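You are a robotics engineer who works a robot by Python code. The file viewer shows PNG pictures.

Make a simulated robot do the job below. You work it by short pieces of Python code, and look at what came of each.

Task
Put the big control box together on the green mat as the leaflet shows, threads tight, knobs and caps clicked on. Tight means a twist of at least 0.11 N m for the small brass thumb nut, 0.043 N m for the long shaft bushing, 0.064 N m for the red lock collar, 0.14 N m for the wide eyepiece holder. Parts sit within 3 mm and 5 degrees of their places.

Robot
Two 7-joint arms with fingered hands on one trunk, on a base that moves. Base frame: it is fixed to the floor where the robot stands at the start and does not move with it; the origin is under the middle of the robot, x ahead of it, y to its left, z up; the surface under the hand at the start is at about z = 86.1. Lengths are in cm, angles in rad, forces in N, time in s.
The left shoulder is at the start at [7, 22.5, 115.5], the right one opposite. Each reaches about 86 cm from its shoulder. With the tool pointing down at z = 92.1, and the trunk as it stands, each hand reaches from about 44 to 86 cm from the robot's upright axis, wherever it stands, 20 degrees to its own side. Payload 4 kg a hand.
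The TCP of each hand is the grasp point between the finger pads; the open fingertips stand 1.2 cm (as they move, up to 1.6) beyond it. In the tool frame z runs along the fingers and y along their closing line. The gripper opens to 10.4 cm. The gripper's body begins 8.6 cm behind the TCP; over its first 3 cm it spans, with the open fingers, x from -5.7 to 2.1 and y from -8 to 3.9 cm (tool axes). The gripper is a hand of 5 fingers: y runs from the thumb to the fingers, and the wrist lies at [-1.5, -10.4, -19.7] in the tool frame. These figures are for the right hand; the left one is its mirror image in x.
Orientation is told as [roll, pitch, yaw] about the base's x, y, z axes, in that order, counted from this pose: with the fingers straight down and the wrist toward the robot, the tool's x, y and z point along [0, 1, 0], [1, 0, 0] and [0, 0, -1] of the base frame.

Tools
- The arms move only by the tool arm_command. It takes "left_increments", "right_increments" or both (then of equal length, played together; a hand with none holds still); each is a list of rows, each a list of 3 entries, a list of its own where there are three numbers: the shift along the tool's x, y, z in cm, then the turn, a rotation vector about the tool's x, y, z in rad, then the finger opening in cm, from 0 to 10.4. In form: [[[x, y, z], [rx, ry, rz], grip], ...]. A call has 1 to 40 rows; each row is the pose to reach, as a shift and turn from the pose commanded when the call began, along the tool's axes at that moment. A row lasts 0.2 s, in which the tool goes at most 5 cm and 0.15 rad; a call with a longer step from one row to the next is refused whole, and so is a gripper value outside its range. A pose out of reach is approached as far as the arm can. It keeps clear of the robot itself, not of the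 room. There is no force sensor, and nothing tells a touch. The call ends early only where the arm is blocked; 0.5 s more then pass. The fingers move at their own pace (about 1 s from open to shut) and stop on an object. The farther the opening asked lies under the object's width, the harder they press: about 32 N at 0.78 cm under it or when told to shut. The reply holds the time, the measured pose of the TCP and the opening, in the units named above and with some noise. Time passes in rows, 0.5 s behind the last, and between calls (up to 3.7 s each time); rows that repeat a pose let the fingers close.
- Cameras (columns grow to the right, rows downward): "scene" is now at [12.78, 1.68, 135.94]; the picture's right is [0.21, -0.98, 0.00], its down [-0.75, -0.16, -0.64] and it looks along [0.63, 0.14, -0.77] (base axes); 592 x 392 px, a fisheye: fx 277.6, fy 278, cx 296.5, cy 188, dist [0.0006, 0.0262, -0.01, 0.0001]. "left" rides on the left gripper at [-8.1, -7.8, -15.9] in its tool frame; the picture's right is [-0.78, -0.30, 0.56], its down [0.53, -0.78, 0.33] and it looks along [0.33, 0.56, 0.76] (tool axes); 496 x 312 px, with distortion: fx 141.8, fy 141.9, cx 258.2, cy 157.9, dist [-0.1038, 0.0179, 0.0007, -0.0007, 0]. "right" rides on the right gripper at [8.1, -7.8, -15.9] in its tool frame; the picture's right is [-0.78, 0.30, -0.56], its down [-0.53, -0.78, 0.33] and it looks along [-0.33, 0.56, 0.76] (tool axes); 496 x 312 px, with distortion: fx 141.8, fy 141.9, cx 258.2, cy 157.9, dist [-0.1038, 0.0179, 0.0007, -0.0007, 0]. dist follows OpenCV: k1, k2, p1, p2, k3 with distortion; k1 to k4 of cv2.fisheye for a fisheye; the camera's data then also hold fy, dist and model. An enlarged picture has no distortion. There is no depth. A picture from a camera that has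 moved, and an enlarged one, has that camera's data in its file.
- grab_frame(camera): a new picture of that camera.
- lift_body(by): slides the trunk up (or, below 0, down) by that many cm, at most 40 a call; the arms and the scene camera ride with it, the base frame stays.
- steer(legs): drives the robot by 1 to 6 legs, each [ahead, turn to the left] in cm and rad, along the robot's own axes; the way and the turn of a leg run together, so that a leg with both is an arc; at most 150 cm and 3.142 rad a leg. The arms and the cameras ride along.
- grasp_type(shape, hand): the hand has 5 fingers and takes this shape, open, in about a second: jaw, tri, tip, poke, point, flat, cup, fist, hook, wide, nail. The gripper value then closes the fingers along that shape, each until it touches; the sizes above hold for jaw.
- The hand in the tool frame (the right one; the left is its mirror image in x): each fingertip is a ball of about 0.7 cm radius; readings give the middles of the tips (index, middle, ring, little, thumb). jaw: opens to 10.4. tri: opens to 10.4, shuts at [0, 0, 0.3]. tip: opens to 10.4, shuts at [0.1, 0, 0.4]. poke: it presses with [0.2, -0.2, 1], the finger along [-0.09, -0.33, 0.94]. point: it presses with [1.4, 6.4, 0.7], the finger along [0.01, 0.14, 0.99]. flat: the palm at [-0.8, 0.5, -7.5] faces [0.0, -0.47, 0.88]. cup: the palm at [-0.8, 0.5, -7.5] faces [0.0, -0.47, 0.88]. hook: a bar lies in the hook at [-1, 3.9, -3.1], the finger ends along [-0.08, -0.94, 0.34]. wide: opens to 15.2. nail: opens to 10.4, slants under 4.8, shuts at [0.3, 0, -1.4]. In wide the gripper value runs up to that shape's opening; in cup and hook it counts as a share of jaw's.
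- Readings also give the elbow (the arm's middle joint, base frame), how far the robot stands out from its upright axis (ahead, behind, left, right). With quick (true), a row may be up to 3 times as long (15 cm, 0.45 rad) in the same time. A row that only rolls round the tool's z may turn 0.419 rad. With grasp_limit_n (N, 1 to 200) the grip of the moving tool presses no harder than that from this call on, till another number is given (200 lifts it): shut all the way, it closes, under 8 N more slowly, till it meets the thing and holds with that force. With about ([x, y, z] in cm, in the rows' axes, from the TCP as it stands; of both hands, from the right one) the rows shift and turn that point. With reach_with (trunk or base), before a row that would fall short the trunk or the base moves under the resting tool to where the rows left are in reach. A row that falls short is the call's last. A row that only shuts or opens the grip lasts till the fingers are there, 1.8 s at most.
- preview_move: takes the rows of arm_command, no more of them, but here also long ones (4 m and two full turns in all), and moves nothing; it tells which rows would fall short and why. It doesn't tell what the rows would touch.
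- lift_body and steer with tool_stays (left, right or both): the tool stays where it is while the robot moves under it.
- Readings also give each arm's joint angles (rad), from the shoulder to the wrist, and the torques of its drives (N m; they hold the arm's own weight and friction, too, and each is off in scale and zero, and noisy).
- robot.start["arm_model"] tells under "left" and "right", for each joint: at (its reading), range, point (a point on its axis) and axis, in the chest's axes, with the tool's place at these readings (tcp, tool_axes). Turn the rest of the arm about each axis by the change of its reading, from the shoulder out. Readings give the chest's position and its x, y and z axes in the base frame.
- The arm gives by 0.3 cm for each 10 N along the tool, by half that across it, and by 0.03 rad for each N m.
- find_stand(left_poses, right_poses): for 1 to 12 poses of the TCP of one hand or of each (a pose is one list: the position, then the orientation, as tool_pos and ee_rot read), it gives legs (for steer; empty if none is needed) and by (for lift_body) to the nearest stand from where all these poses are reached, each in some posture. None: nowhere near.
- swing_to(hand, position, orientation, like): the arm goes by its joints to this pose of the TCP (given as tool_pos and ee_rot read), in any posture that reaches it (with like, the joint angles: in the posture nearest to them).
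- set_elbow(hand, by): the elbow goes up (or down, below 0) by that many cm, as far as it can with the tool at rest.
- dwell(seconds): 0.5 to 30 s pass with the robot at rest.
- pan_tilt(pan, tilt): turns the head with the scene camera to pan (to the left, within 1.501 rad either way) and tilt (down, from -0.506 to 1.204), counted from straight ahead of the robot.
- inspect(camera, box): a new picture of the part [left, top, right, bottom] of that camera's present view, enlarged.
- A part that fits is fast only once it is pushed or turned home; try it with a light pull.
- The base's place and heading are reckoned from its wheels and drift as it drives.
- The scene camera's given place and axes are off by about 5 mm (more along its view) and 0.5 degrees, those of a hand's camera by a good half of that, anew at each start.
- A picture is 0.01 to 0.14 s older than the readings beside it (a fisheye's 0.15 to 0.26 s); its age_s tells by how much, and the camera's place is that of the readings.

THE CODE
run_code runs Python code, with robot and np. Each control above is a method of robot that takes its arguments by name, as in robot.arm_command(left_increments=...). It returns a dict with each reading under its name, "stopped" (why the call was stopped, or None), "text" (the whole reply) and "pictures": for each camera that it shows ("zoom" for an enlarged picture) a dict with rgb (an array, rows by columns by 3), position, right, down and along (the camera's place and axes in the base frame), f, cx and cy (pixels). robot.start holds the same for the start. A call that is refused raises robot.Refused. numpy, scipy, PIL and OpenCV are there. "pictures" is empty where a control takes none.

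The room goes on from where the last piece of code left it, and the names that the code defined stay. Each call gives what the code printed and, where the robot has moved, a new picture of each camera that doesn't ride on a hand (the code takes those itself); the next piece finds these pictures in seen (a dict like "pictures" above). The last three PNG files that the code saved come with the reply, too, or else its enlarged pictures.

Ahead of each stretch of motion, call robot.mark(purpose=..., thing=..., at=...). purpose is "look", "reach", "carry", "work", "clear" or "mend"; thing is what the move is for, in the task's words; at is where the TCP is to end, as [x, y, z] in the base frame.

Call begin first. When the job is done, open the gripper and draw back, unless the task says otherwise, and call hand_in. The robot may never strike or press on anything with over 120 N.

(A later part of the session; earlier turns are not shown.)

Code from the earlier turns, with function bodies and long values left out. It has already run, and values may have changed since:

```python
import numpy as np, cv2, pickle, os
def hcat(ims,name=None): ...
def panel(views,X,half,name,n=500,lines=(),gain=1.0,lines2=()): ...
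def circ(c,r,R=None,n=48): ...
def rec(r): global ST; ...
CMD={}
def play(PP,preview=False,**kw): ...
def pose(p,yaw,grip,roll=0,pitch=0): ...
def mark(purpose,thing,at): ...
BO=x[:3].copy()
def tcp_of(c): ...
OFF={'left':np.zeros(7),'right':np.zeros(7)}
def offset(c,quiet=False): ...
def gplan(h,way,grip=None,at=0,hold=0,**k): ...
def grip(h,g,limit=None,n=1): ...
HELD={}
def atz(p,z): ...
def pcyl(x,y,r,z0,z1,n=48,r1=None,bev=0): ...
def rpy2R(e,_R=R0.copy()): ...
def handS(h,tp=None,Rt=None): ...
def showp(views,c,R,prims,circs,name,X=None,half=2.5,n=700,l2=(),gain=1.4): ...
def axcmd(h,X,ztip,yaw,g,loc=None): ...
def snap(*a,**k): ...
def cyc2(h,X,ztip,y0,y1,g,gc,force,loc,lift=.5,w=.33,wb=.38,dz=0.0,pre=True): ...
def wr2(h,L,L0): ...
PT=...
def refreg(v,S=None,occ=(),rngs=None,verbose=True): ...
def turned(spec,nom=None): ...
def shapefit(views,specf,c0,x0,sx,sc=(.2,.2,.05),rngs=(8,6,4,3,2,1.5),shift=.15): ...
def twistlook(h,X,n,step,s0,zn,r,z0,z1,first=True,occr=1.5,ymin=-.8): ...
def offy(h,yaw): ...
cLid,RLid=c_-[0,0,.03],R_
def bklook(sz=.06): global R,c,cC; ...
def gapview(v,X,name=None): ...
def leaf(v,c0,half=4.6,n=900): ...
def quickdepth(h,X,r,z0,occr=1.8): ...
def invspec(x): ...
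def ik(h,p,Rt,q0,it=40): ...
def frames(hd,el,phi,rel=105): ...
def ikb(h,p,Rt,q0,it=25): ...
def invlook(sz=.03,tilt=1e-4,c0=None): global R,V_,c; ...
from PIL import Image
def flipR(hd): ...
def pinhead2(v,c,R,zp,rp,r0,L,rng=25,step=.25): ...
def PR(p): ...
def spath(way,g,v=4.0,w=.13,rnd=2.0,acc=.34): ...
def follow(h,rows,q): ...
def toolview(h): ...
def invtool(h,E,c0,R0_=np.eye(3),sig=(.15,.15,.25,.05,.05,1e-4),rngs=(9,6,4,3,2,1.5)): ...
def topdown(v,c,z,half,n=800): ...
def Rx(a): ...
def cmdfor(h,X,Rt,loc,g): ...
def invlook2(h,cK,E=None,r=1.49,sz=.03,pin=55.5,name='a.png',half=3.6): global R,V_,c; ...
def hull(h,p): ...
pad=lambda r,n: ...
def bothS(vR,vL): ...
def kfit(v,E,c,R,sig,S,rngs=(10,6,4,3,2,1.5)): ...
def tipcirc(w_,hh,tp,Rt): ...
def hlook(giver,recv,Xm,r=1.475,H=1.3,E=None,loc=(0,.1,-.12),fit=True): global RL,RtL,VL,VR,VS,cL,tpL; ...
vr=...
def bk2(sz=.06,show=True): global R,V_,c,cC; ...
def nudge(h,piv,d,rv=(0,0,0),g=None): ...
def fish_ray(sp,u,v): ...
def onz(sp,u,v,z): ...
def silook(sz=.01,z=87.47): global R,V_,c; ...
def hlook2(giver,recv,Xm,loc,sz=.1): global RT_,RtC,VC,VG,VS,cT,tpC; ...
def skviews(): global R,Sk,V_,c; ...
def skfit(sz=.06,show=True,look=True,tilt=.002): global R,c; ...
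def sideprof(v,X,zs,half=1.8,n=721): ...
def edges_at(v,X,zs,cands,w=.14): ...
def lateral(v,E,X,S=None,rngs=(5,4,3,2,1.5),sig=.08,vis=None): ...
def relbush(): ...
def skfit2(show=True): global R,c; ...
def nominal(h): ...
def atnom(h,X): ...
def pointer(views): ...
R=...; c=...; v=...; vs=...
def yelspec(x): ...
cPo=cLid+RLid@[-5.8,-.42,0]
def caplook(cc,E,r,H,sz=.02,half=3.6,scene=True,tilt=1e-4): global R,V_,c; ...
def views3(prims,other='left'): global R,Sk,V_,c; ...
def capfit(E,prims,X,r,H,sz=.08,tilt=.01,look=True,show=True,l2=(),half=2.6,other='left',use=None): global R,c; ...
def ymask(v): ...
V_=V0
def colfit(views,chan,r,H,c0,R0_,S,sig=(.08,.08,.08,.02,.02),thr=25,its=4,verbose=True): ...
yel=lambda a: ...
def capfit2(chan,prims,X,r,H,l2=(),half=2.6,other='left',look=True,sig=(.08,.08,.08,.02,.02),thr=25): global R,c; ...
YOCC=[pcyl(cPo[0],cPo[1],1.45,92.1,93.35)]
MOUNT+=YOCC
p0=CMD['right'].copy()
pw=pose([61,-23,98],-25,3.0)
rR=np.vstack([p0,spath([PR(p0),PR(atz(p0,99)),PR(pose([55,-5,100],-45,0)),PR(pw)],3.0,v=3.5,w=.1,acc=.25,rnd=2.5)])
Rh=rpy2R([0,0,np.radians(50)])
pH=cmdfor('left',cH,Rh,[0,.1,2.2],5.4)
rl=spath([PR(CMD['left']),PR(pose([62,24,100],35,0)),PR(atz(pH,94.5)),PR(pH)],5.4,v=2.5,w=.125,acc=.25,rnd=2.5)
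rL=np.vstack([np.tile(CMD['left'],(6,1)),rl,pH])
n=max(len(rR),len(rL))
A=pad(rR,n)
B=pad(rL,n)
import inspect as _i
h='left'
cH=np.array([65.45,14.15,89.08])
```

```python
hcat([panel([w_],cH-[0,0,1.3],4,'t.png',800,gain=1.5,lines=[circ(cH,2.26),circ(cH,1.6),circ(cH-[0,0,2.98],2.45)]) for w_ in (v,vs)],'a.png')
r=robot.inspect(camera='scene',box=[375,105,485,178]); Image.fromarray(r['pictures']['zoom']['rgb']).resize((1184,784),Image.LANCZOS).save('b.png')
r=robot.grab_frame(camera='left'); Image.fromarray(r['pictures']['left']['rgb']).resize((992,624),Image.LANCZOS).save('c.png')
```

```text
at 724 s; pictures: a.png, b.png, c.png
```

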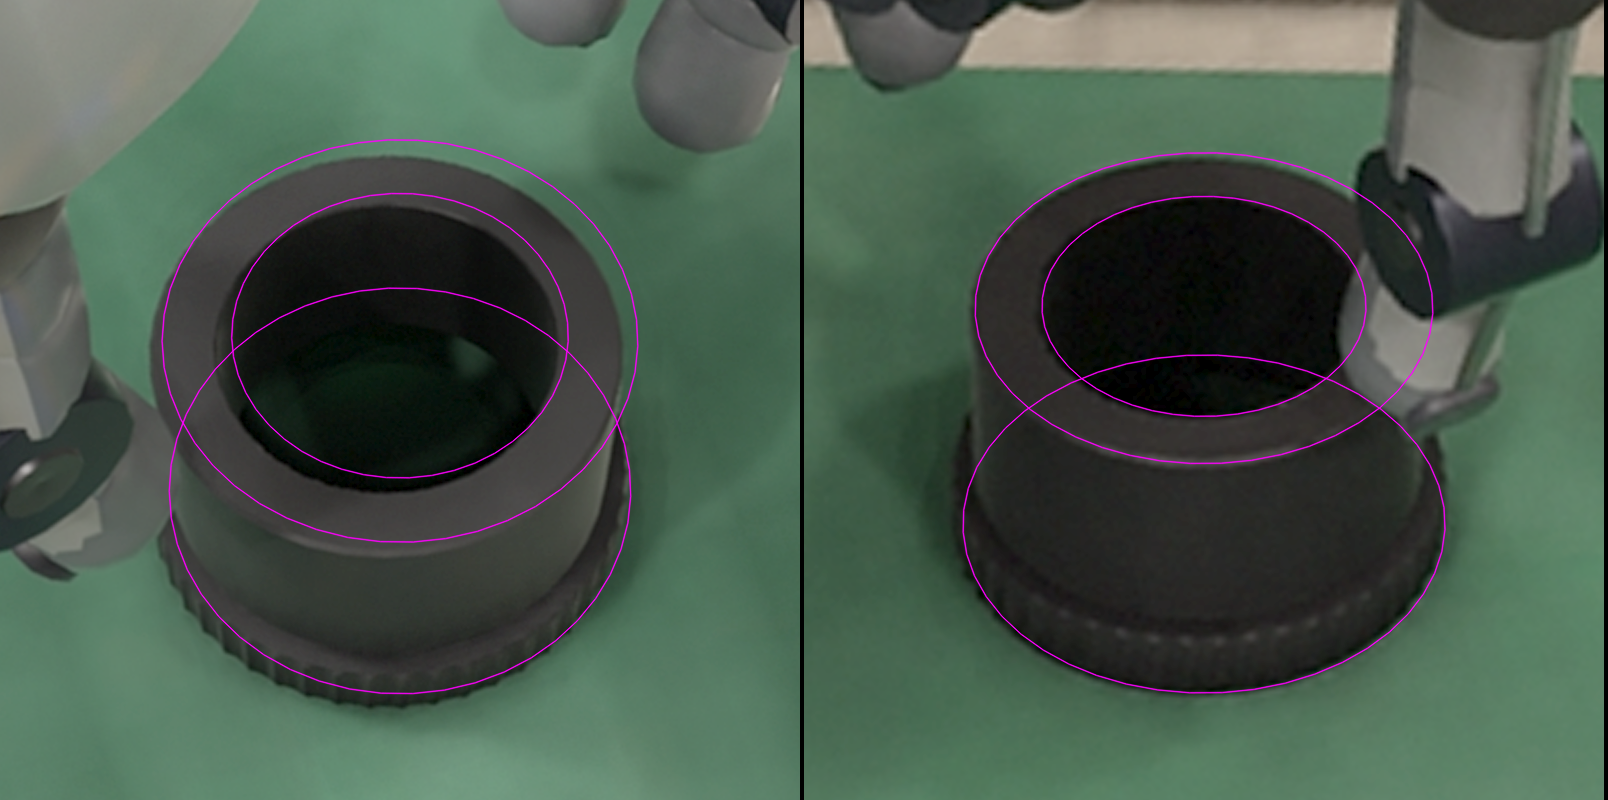

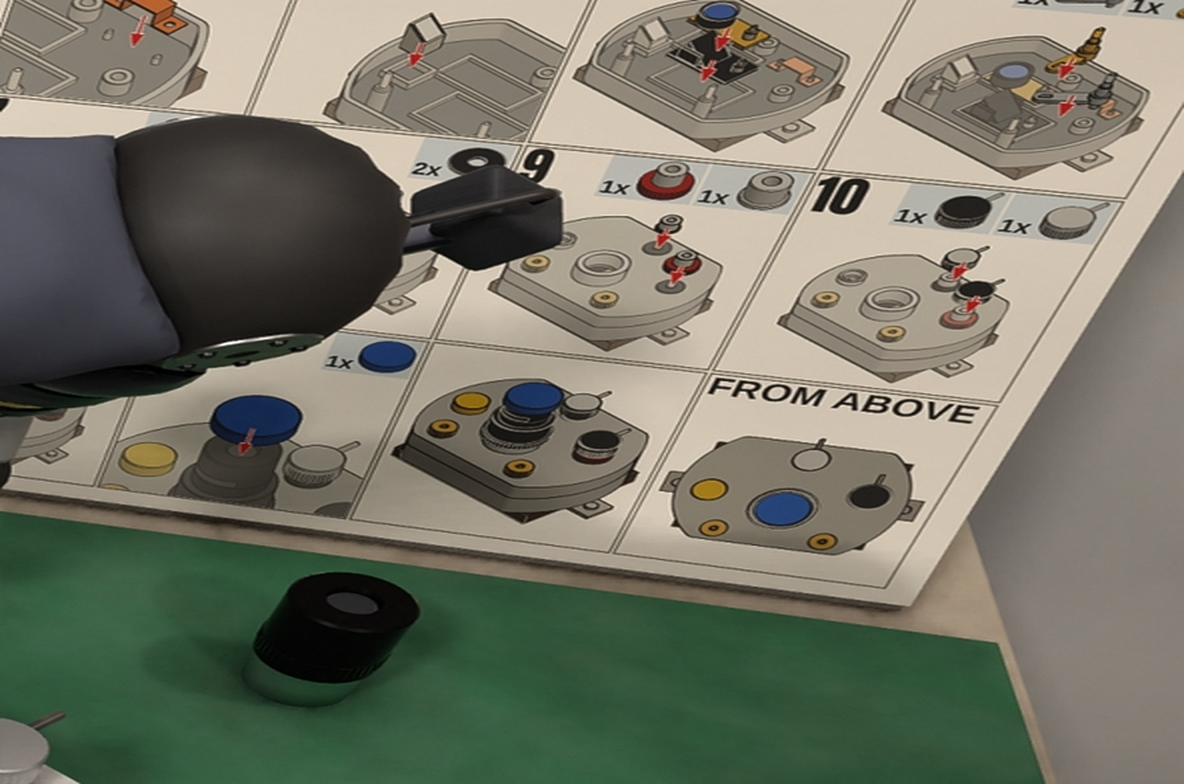

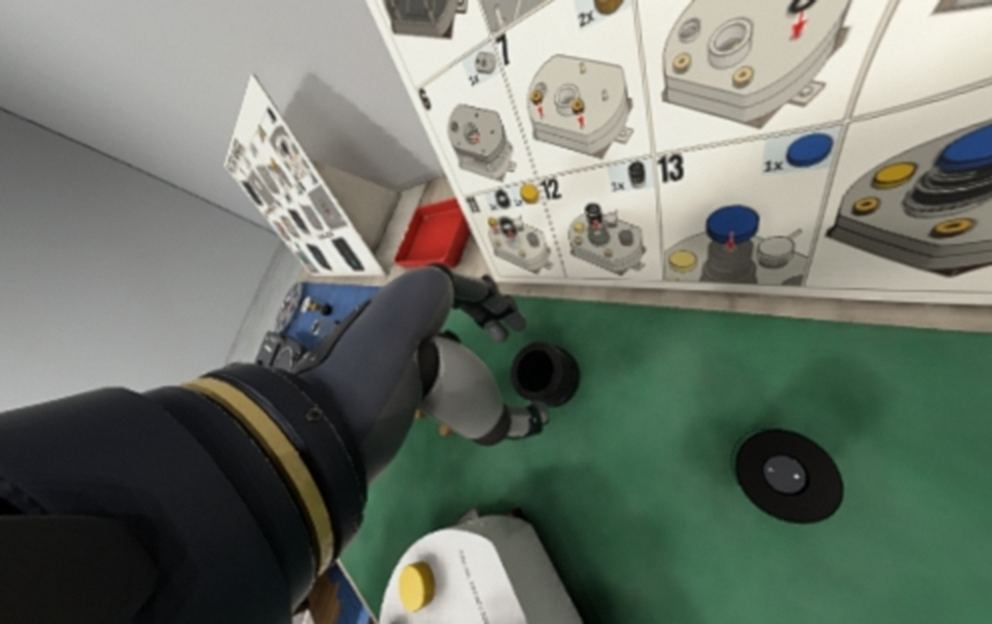

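```python
ims=[]
for bx in ([232,88,290,142],[270,75,335,142]):
    r=robot.inspect(camera='left',box=bx); im=Image.fromarray(r['pictures']['zoom']['rgb']); ims.append(np.array(im.resize((int(im.width*800/im.height),800),Image.LANCZOS)))
Image.fromarray(np.hstack(ims)).save('b.png')
print(HELD)
```

```text
{'left': (array([ 0.08,  0.14, -0.22]), array([[ 0.972, -0.233,  0.   ],
       [-0.233, -0.972,  0.   ],
       [ 0.   ,  0.   , -1.   ]])), 'right': (array([0.04, 0.17, 0.22]), array([[ 1.,  0.,  0.],
       [ 0., -1.,  0.],
       [ 0.,  0., -1.]]))}
at 724 s; pictures: none, as the robot has not moved
```

View b.png

```text
The path b.png is not an absolute path, it should start with `/`. Maybe you meant /b.png?
```

```python
import os; print(os.getcwd(), [x.shape for x in ims])
Image.fromarray(np.hstack(ims)).save('d.png')
```

```text
/workdir/runs/start0 [(800, 1271, 3), (800, 1271, 3)]
at 724 s; pictures: none, as the robot has not moved
```

View /workdir/runs/start0/d.png

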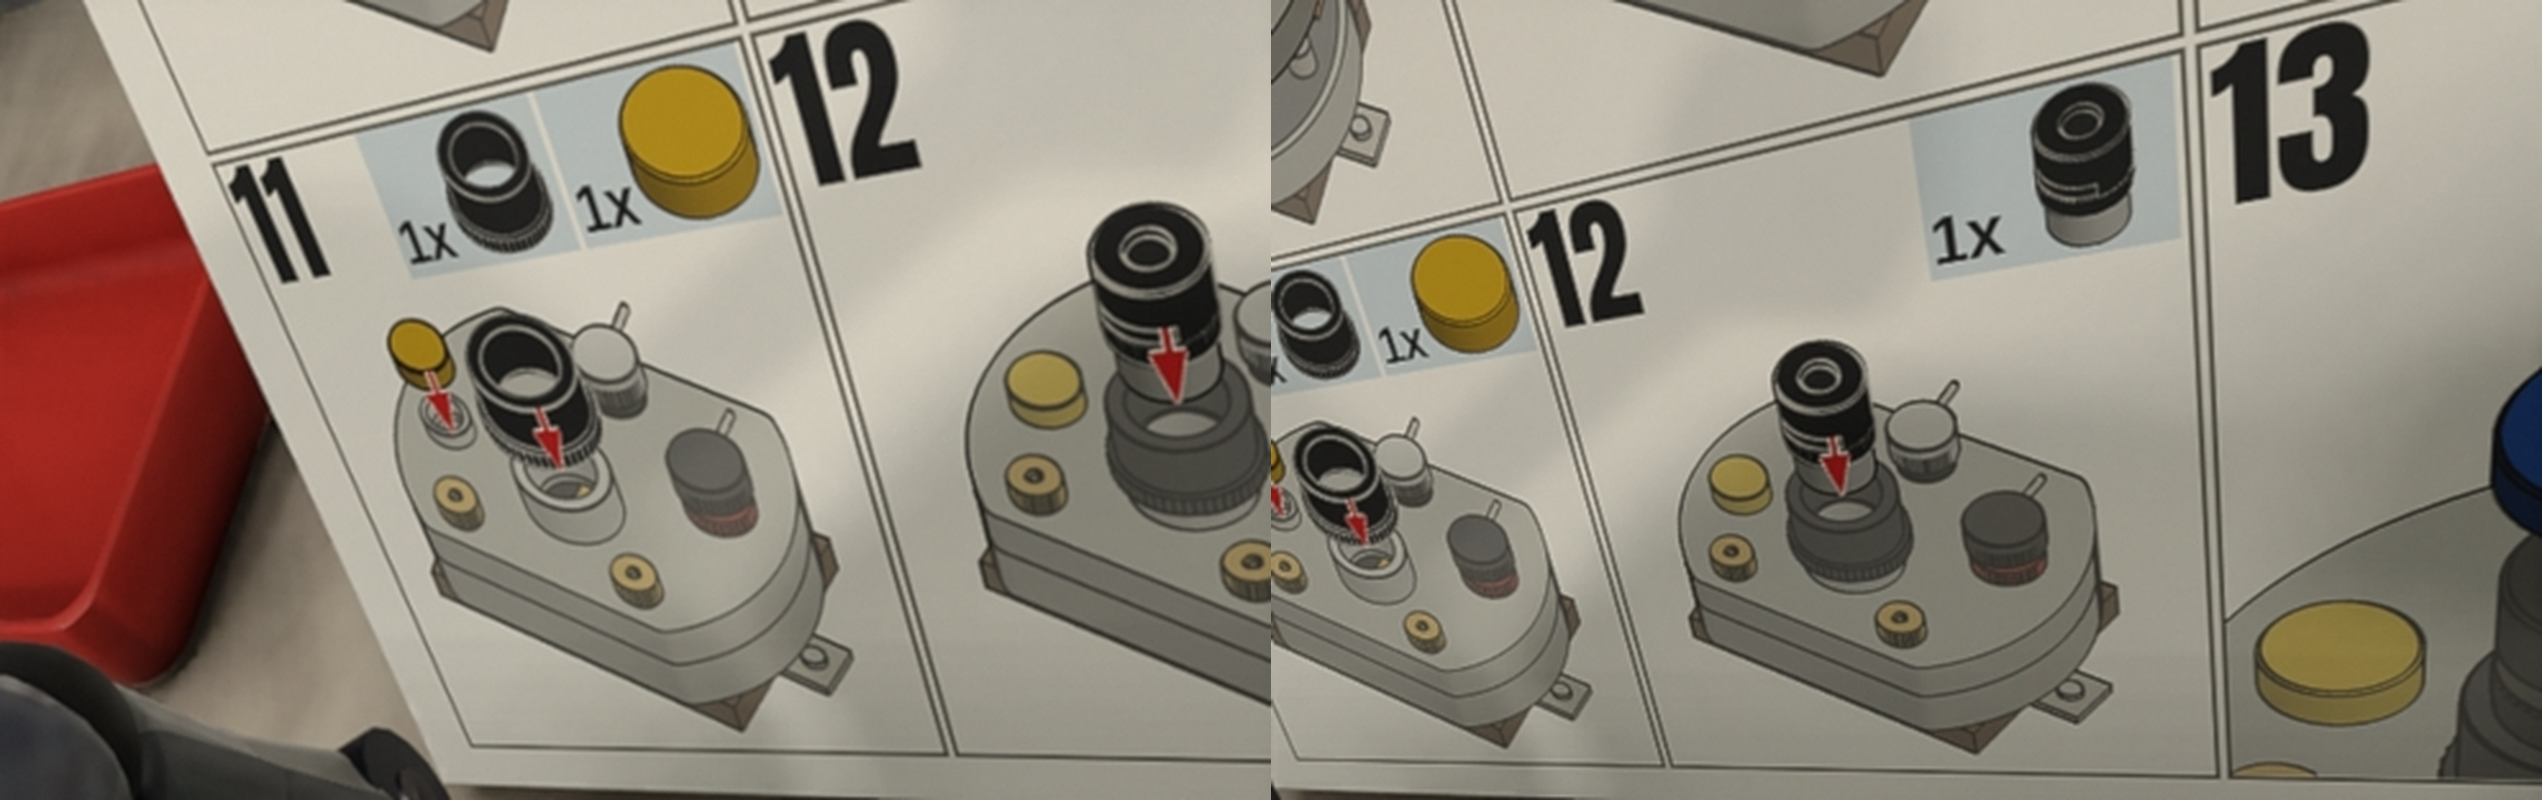

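```python
pi=np.pi
def specH(x):
    ro,ri,rf,H,hf=x
    return ([(-.03,ro,pi*.55,pi*1.45),(0,ri,0,2*pi),(-H,rf,-pi*.42,pi*.42)],[(ro,-2.0,-.2)])
c0=cH+[-.05,.15,0]
cH1,xH=shapefit([v,vs],specH,c0,np.array([2.28,1.63,2.5,2.98,.55]),np.array([.1,.1,.1,.05,.01]),sc=(.2,.2,.03))
print(cH1,xH)
ro,ri,rf,H,hf=xH
hcat([panel([w_],cH1-[0,0,1.3],3.4,'t.png',900,gain=2.0,lines=[circ(cH1,ro),circ(cH1,ri),circ(cH1-[0,0,H],rf)],lines2=[circ(cH1-[0,0,H-.55],rf)]) for w_ in (v,vs)],'a.png')
```

```text
fit: [('122/174', 0.31), ('129/174', 0.2)]
[65.335 13.993 89.077  2.233  1.608  2.456  2.973  0.55   0.077  0.198  0.014]
[65.335 13.993 89.077] [2.233 1.608 2.456 2.973 0.55 ]
at 724 s; pictures: t.png, a.png
```

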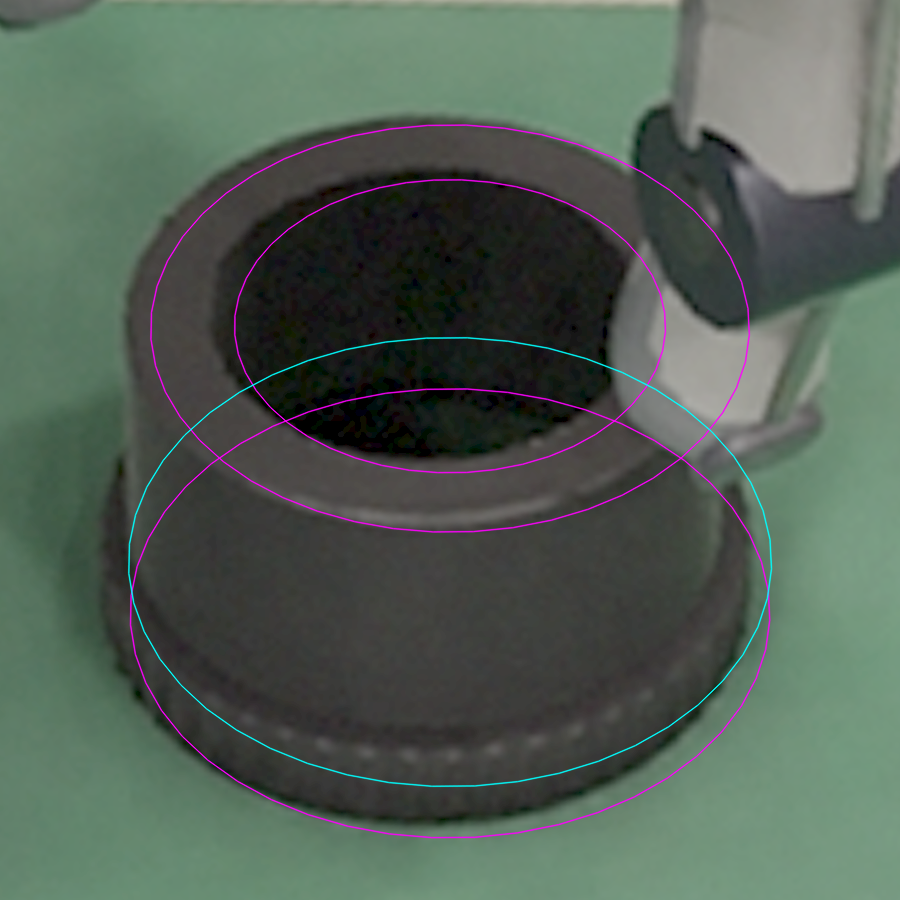

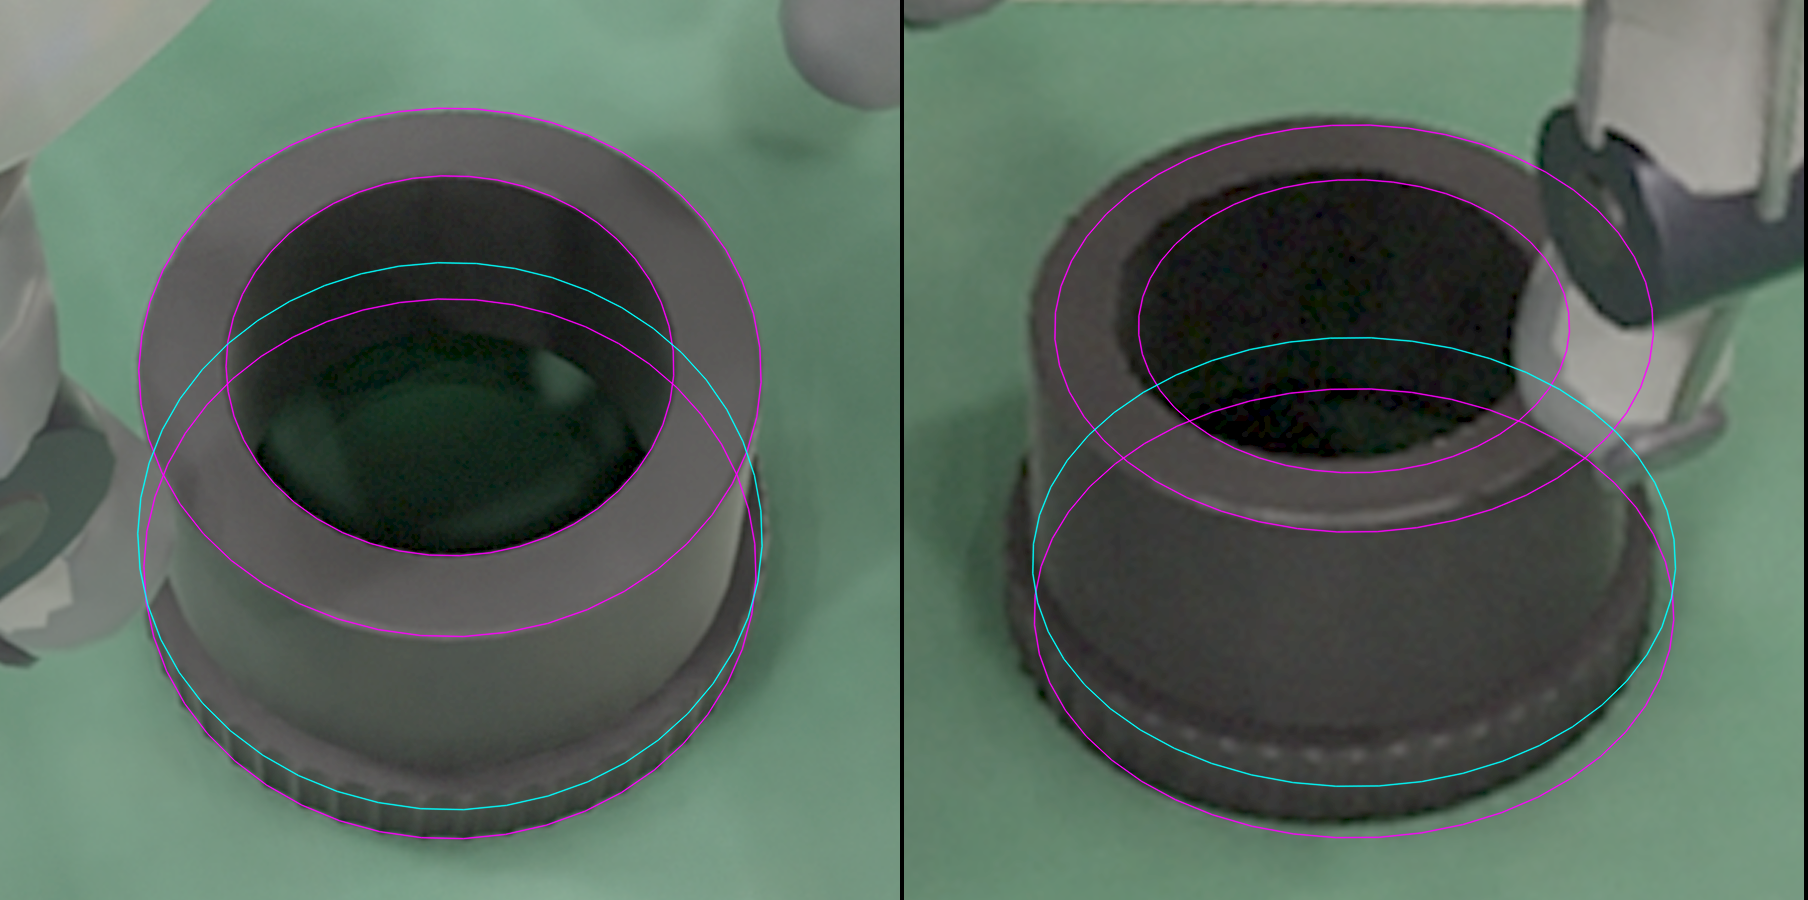

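```python
SE=cLid+RLid@np.array([0,-1.6,0]); SE[2]=BO[2]; print(SE)
vb=refreg(snap('scene',BO+[0,0,2],12,1.2,add=False),handS('left'),(),verbose=True)
def specB(x):
    ro,ri=x
    return ([(0,ro,0,2*pi),(0,ri,0,2*pi),(-2.0,ro,-pi*.42,pi*.42)],[(ro,-1.8,-.2)])
cB,xB=shapefit([vb],specB,SE+[0,0,4.0],np.array([2.04,1.49]),np.array([.1,.1]),sc=(.15,.15,.03))
print(cB-SE)
a=panel([vb],cB-[0,0,1],3.4,None,900,gain=1.0,lines=[circ(cB,xB[0]),circ(cB,xB[1]),circ(cB-[0,0,2],xB[0])])
b=panel([v],cH1-[0,0,1.3],3.4,None,900,gain=3.0,lines=[circ(cH1-[0,0,d],ri) for d in (1.6,2.0)],lines2=[circ(cH1-[0,0,1.8],ri)])
hcat([a,b],'a.png')
```

```text
[46.083  8.652 90.118]
  fit: [('265/333', 0.3)]
  cams [([-0.01, -0.0, -0.0], [0.1, -0.1, -0.1])]
  reg scene [ 0.01 -0.09 -0.  ] [-0.03  0.05  0.05] [ 0.1 -0.1 -4.4]
  fit: [('132/196', 0.44)]
[46.067  8.65  94.117  2.071  1.49 ]
[-0.016 -0.001  3.999]
at 724 s; pictures: a.png
```

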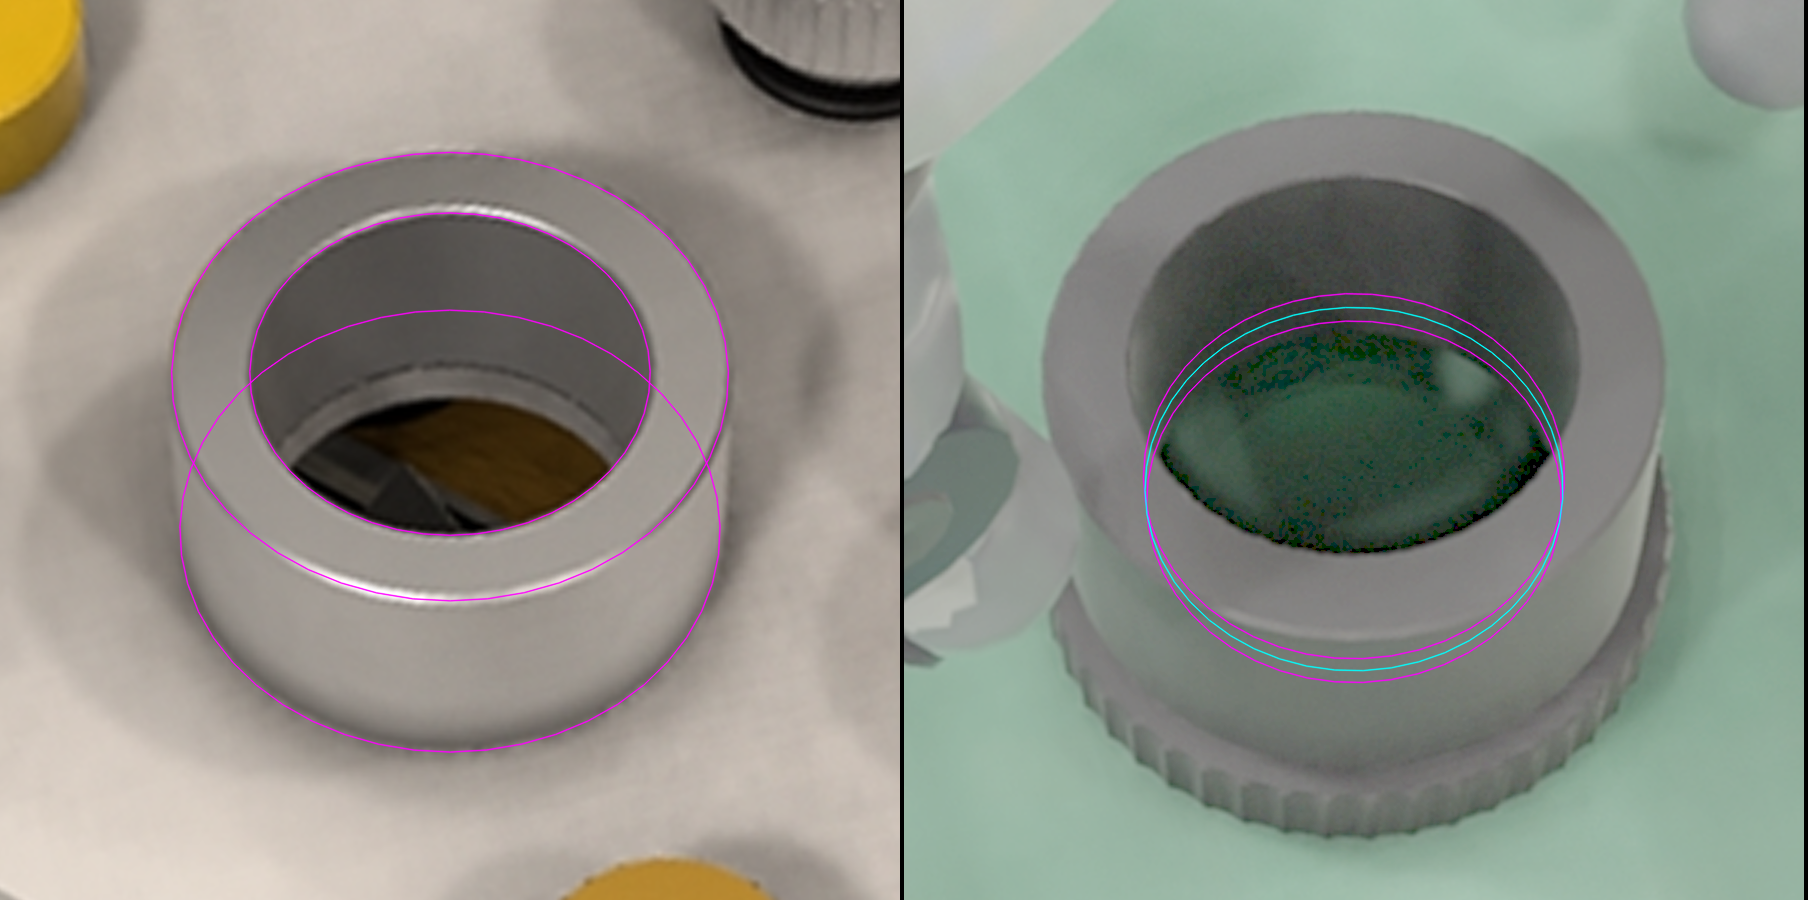

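```python
print(ST['left_fingertips'],ST['left_finger_gap'],OFF)
tp,Rt=tcp_of(v); offset(v); print('in tool',(Rt.T@(cH1-tp)).round(2), tp)
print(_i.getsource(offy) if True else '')
# joint range check over the stroke about the boss
for yy in (85,75,50,0,-60,-120,-160,-190,-205):
    p=axcmd('left',SE,5.4,yy,4.5); print(yy, hull('left',p).min(0).round(1), hull('left',p).max(0).round(1))
```

```text
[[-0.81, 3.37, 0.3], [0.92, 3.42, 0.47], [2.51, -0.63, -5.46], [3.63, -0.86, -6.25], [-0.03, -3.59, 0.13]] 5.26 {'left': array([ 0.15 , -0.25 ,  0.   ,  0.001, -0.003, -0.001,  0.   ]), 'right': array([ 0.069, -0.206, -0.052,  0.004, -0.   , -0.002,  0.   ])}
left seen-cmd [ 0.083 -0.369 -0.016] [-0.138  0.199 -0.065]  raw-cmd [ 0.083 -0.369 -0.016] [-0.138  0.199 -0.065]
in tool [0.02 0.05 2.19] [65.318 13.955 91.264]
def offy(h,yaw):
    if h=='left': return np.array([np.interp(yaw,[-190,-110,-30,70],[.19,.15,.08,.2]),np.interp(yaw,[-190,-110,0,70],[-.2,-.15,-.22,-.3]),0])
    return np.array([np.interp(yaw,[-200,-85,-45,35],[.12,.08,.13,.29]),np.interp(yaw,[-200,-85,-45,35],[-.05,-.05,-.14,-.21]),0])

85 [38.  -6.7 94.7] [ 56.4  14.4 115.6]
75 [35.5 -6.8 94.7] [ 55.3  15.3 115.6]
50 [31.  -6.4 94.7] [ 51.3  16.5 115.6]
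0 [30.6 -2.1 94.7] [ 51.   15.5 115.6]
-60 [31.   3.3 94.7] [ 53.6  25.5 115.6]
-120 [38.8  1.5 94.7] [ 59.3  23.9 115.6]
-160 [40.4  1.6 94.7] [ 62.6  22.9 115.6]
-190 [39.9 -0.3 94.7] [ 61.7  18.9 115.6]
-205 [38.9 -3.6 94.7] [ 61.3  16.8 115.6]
at 724 s; pictures: none, as the robot has not moved
```

```python
EH=turned(specH(xH)); 
p=CMD[h].copy(); p[:3]+=Rt@np.array([-.01,.09,2.19+.5]); p[6]=5.0
mark('reach','eyepiece holder',p[:3]); play({h:gplan(h,[p],hold=1,v=1.2)})
caplook(cH1,EH,ro,H,sz=.03)
```

```text
fit: [('108/164', 0.45)]
[65.39 14.01 89.1 ] in tool [-0.06 -0.01 -0.58] lean [-0.  0.] off [ 0.06 -0.31 -0.08]
[[-0.81, 3.37, 0.3], [0.92, 3.42, 0.47], [-0.03, -3.59, 0.13]] 5.26 [65.34, 14.28, 88.54]
at 726 s; pictures: scene, t.png, a.png
```

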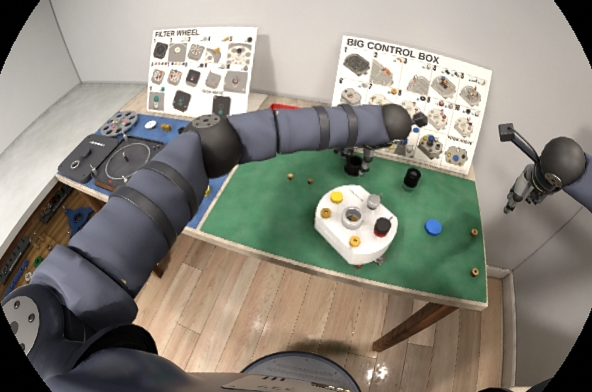

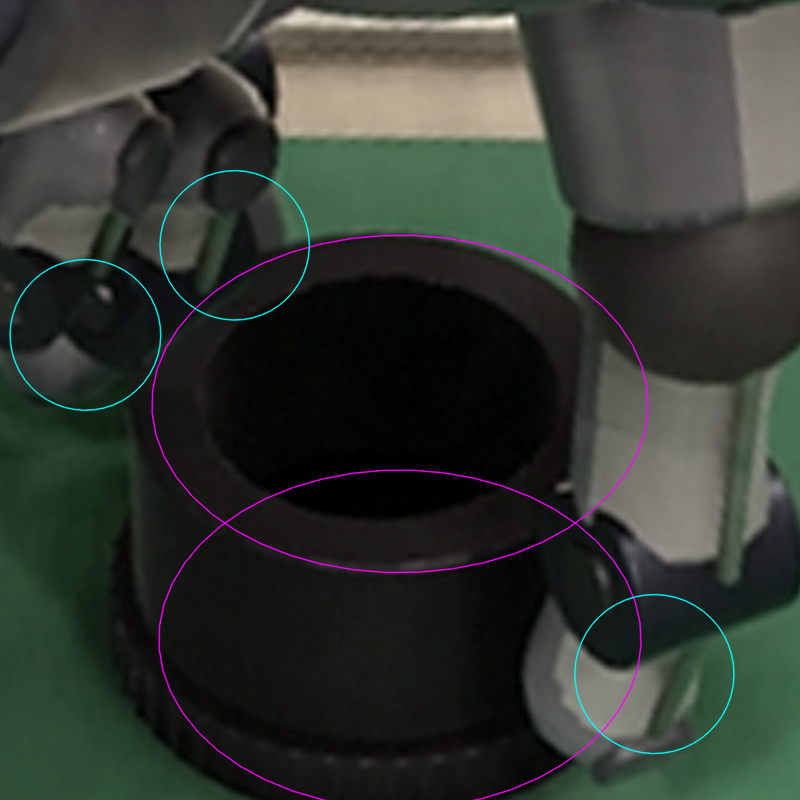

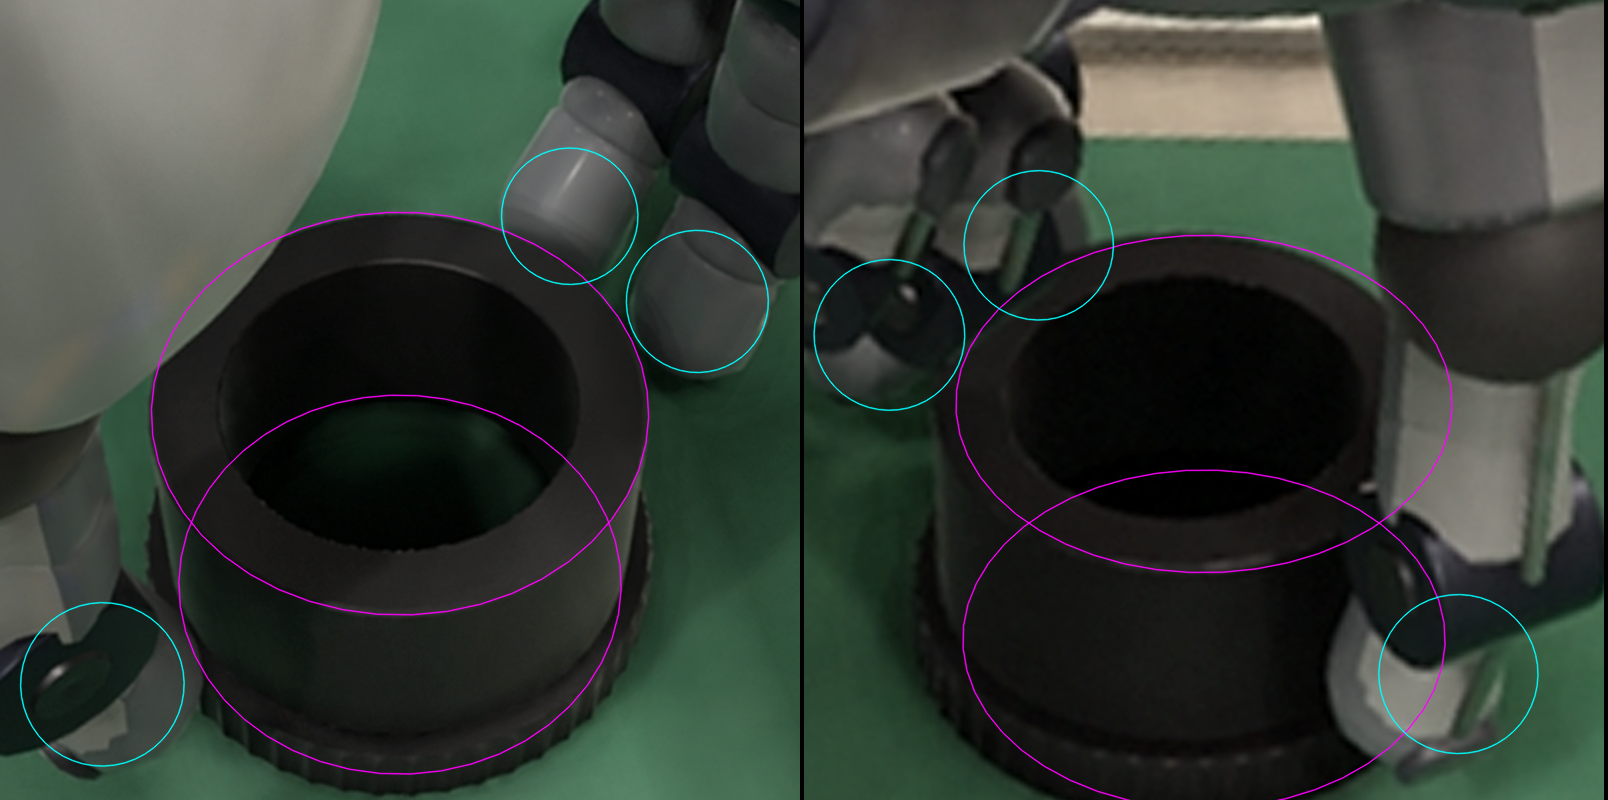

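```python
p=CMD[h].copy(); p[:3]+=rpy2R(p[3:6])@np.array([-.07,.02,0]); p[6]=4.6; q=p.copy(); q[6]=3.7
mark('reach','eyepiece holder',p[:3]); play({h:np.array([p,q,q,q])},grasp_limit_n=6)
print(ST['left_fingertips'],ST['left_finger_gap'])
caplook(c,EH,ro,H,sz=.03,scene=False,tilt=.01)
```

```text
[[-0.82, 2.68, 0.43], [0.8, 2.72, 0.3], [2.36, -0.73, -6.18], [3.58, -0.79, -6.66], [0.06, -2.82, 0.19]] 4.12
  fit: [('110/152', 0.27)]
[65.5  14.12 89.09] in tool [-0.07  0.12 -0.59] lean [-0.3  0.1] off [ 0.   -0.28 -0.09]
[[-0.82, 2.68, 0.43], [0.8, 2.72, 0.3], [0.06, -2.82, 0.19]] 4.12 [65.35, 14.29, 88.53]
at 728 s; pictures: scene, t.png, a.png
```

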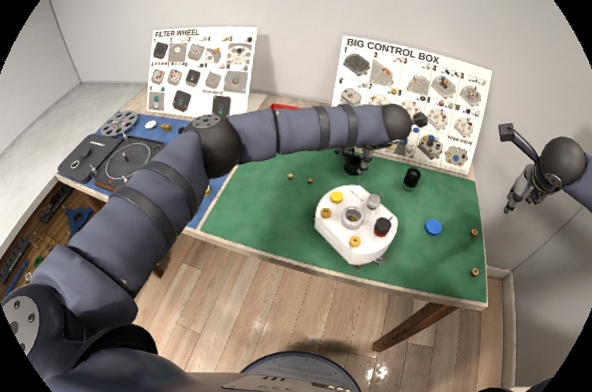

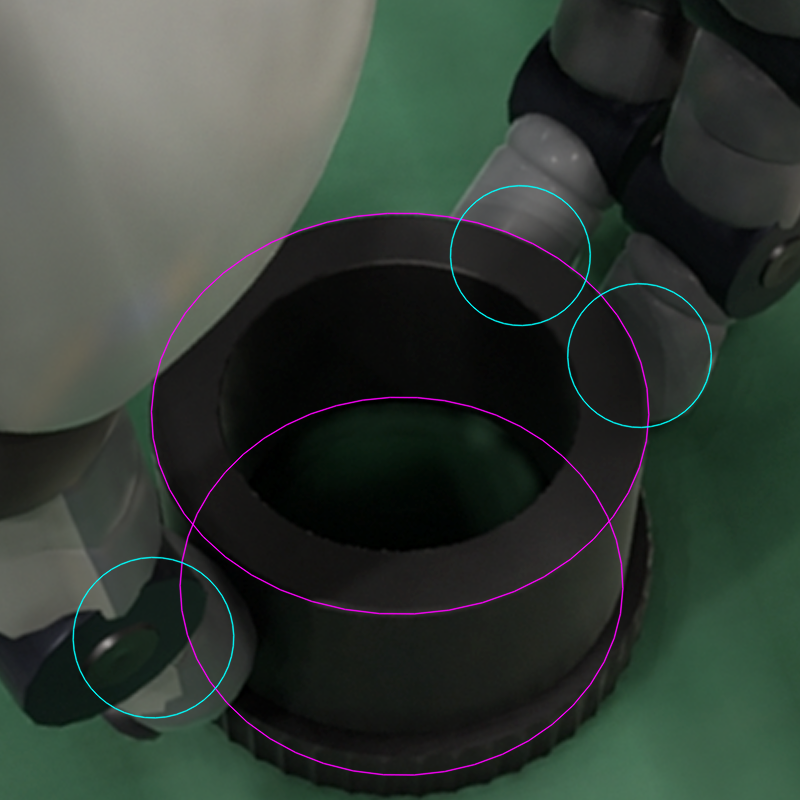

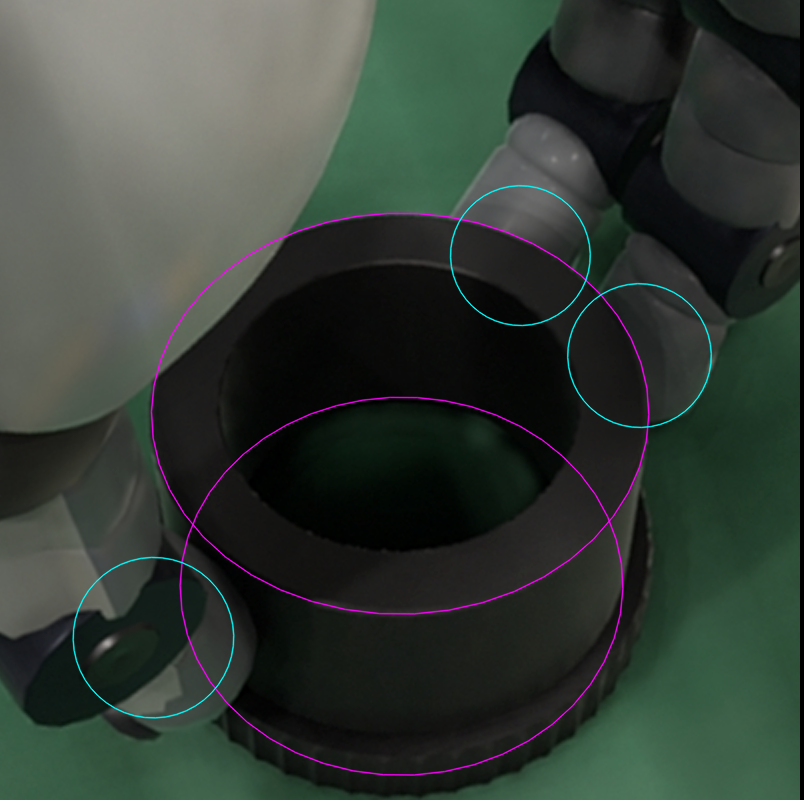

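```python
cH2=c.copy(); p=CMD[h].copy(); P=[p.copy() for _ in range(3)]
for q,dz in zip(P,(.3,.8,1.0)): q[2]+=dz
mark('carry','eyepiece holder',SE+[0,0,7]); play({h:np.array(P)})
caplook(cH2+[0,0,1.0],EH,ro,H,sz=.1,scene=False,tilt=.03)
tp,Rt=tcp_of(V_[0]); HELD[h]=(Rt.T@(c-tp),Rt.T@R); print(HELD[h])
```

```text
fit: [('105/150', 0.33)]
[65.46 14.2  90.15] in tool [-0.09  0.12 -0.57] lean [ 0.7 -0.9] off [-0.05 -0.17 -0.  ]
[[-0.82, 2.68, 0.43], [0.87, 2.73, 0.33], [0.06, -2.82, 0.19]] 4.13 [65.19, 14.28, 89.64]
(array([-0.091,  0.115, -0.568]), array([[-0.765,  0.644, -0.024],
       [ 0.644,  0.765, -0.006],
       [ 0.015, -0.02 , -1.   ]]))
at 729 s; pictures: scene, t.png, a.png
```

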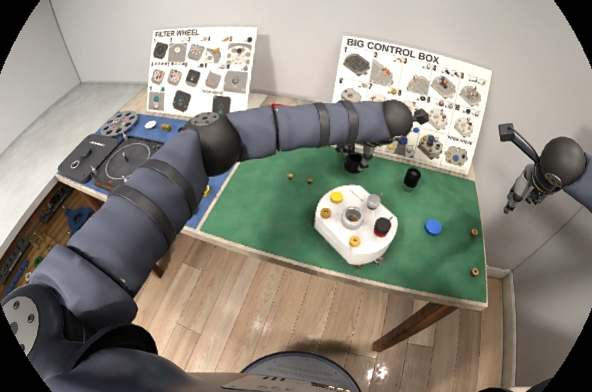

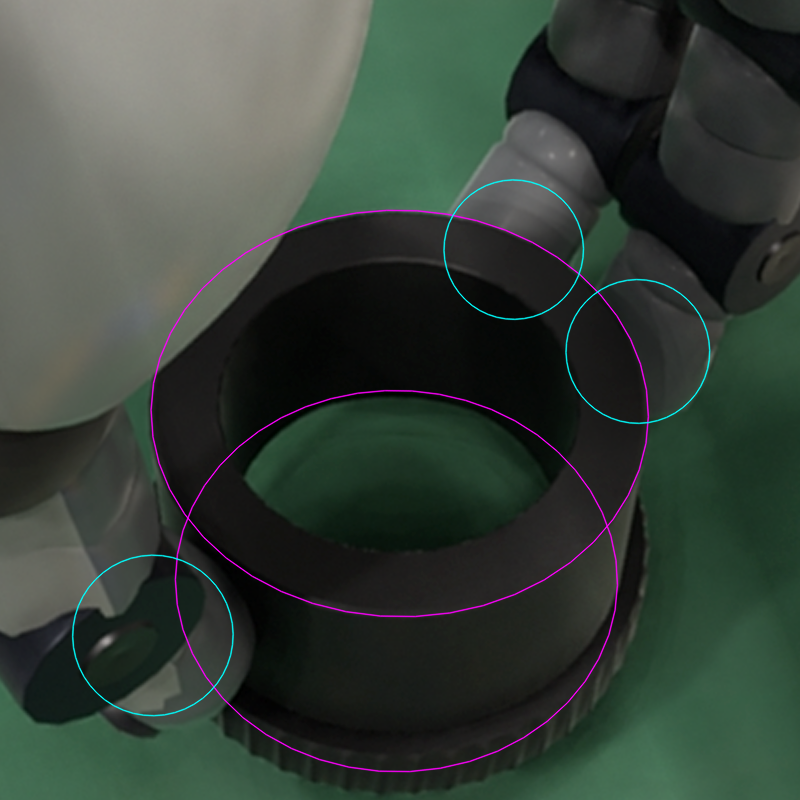

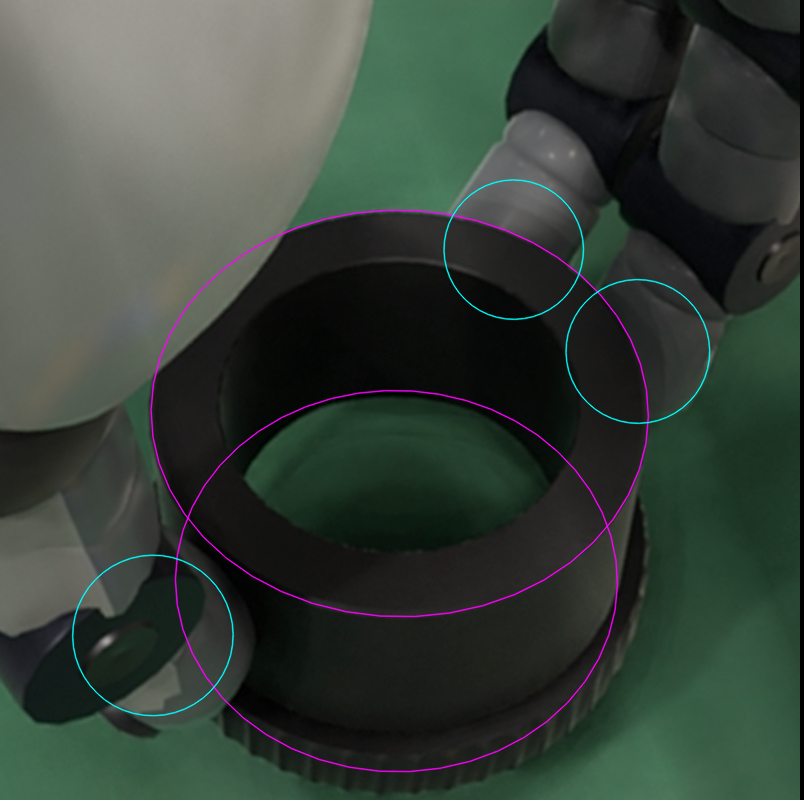

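```python
SE=np.array([46.075,8.65,BO[2]]); locH=HELD[h][0].copy()
Rh=rpy2R([0,0,np.radians(60)]); p0=CMD[h].copy(); OFF[h][:3]=[.17,-.28,0]
pe=cmdfor(h,SE+[0,0,4.0+.7+H],Rh,locH,p0[6])
way=[PR(p0),(np.r_[p0[0]-1.5,p0[1]-.3,95.5],rpy2R(p0[3:6])),(np.array([57,12.3,99.6]),rpy2R([0,0,np.radians(54)])),(pe[:3]+[1.2,.4,1.7],Rh),(pe[:3]+[0,0,.7],Rh),PR(pe)]
P=spath(way,p0[6],v=2.6,rnd=1.4); P=np.vstack([P,P[-1:],P[-1:]]); print(P[:,:3].round(1).tolist())
print(play({h:P},preview=True))
mark('carry','eyepiece holder',pe[:3]); play({h:P})
primsH=[pcyl(0,0,ro,-H+.65,0),pcyl(0,0,rf,-H,-H+.65)]
views3(primsH,other='right') 
print((c-SE).round(2), ST['left_fingertips'])
showp(V_,c,R,primsH,[(0,ro),(0,ri)],'a.png',SE+[0,0,5.3],4.2,n=650,gain=1.4,l2=[circ(SE+[0,0,4],2.08),circ(SE+[0,0,2],2.08)])
```

```text
[[65.2, 14.3, 90.4], [64.8, 14.2, 92.0], [64.1, 14.1, 94.3], [62.7, 13.8, 96.1], [60.7, 13.2, 97.4], [58.6, 12.7, 98.6], [56.5, 12.1, 99.4], [54.2, 11.5, 99.4], [51.8, 10.7, 99.3], [49.5, 10.0, 99.1], [47.2, 9.3, 98.7], [46.0, 9.0, 97.9], [45.8, 8.9, 97.2], [45.8, 8.9, 97.2], [45.8, 8.9, 97.2]]
every row is in reach
left fingertips at the last pose, as now bent (base frame): [[47.8, 10.7, 96.8], [46.3, 11.6, 96.8], [43.3, 9.6, 103.7], [42.2, 10.1, 104.2], [44.3, 6.4, 97.0]]
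Traceback (most recent call last):
  File "code403", line 13, in views3
    if other: V_.append(refreg(snap(other,BO+[0,0,2],12,1.2,add=False),np.vstack([S,handS(other)]),occ,verbose=False))
                               ~~~~^^^^^^^^^^^^^^^^^^^^^^^^^^^^^^^^^^^
  File "code177", line 13, in snap
    def snap(*a,**k): return quiet(_snap,*a,**k)
                             ~~~~~^^^^^^^^^^^^^^
  File "code177", line 11, in quiet
    with contextlib.redirect_stdout(io.StringIO()): return f(*a,**k)
                                                           ~^^^^^^^^
  File "code28", line 3, in snap
    v=vlook(cam,X,half,aspect=aspect,**k)
ValueError: zero-size array to reduction operation minimum which has no identity
at 732 s; pictures: scene, 8809_zoom.png, 8810_zoom.png, 8811_zoom.png
```

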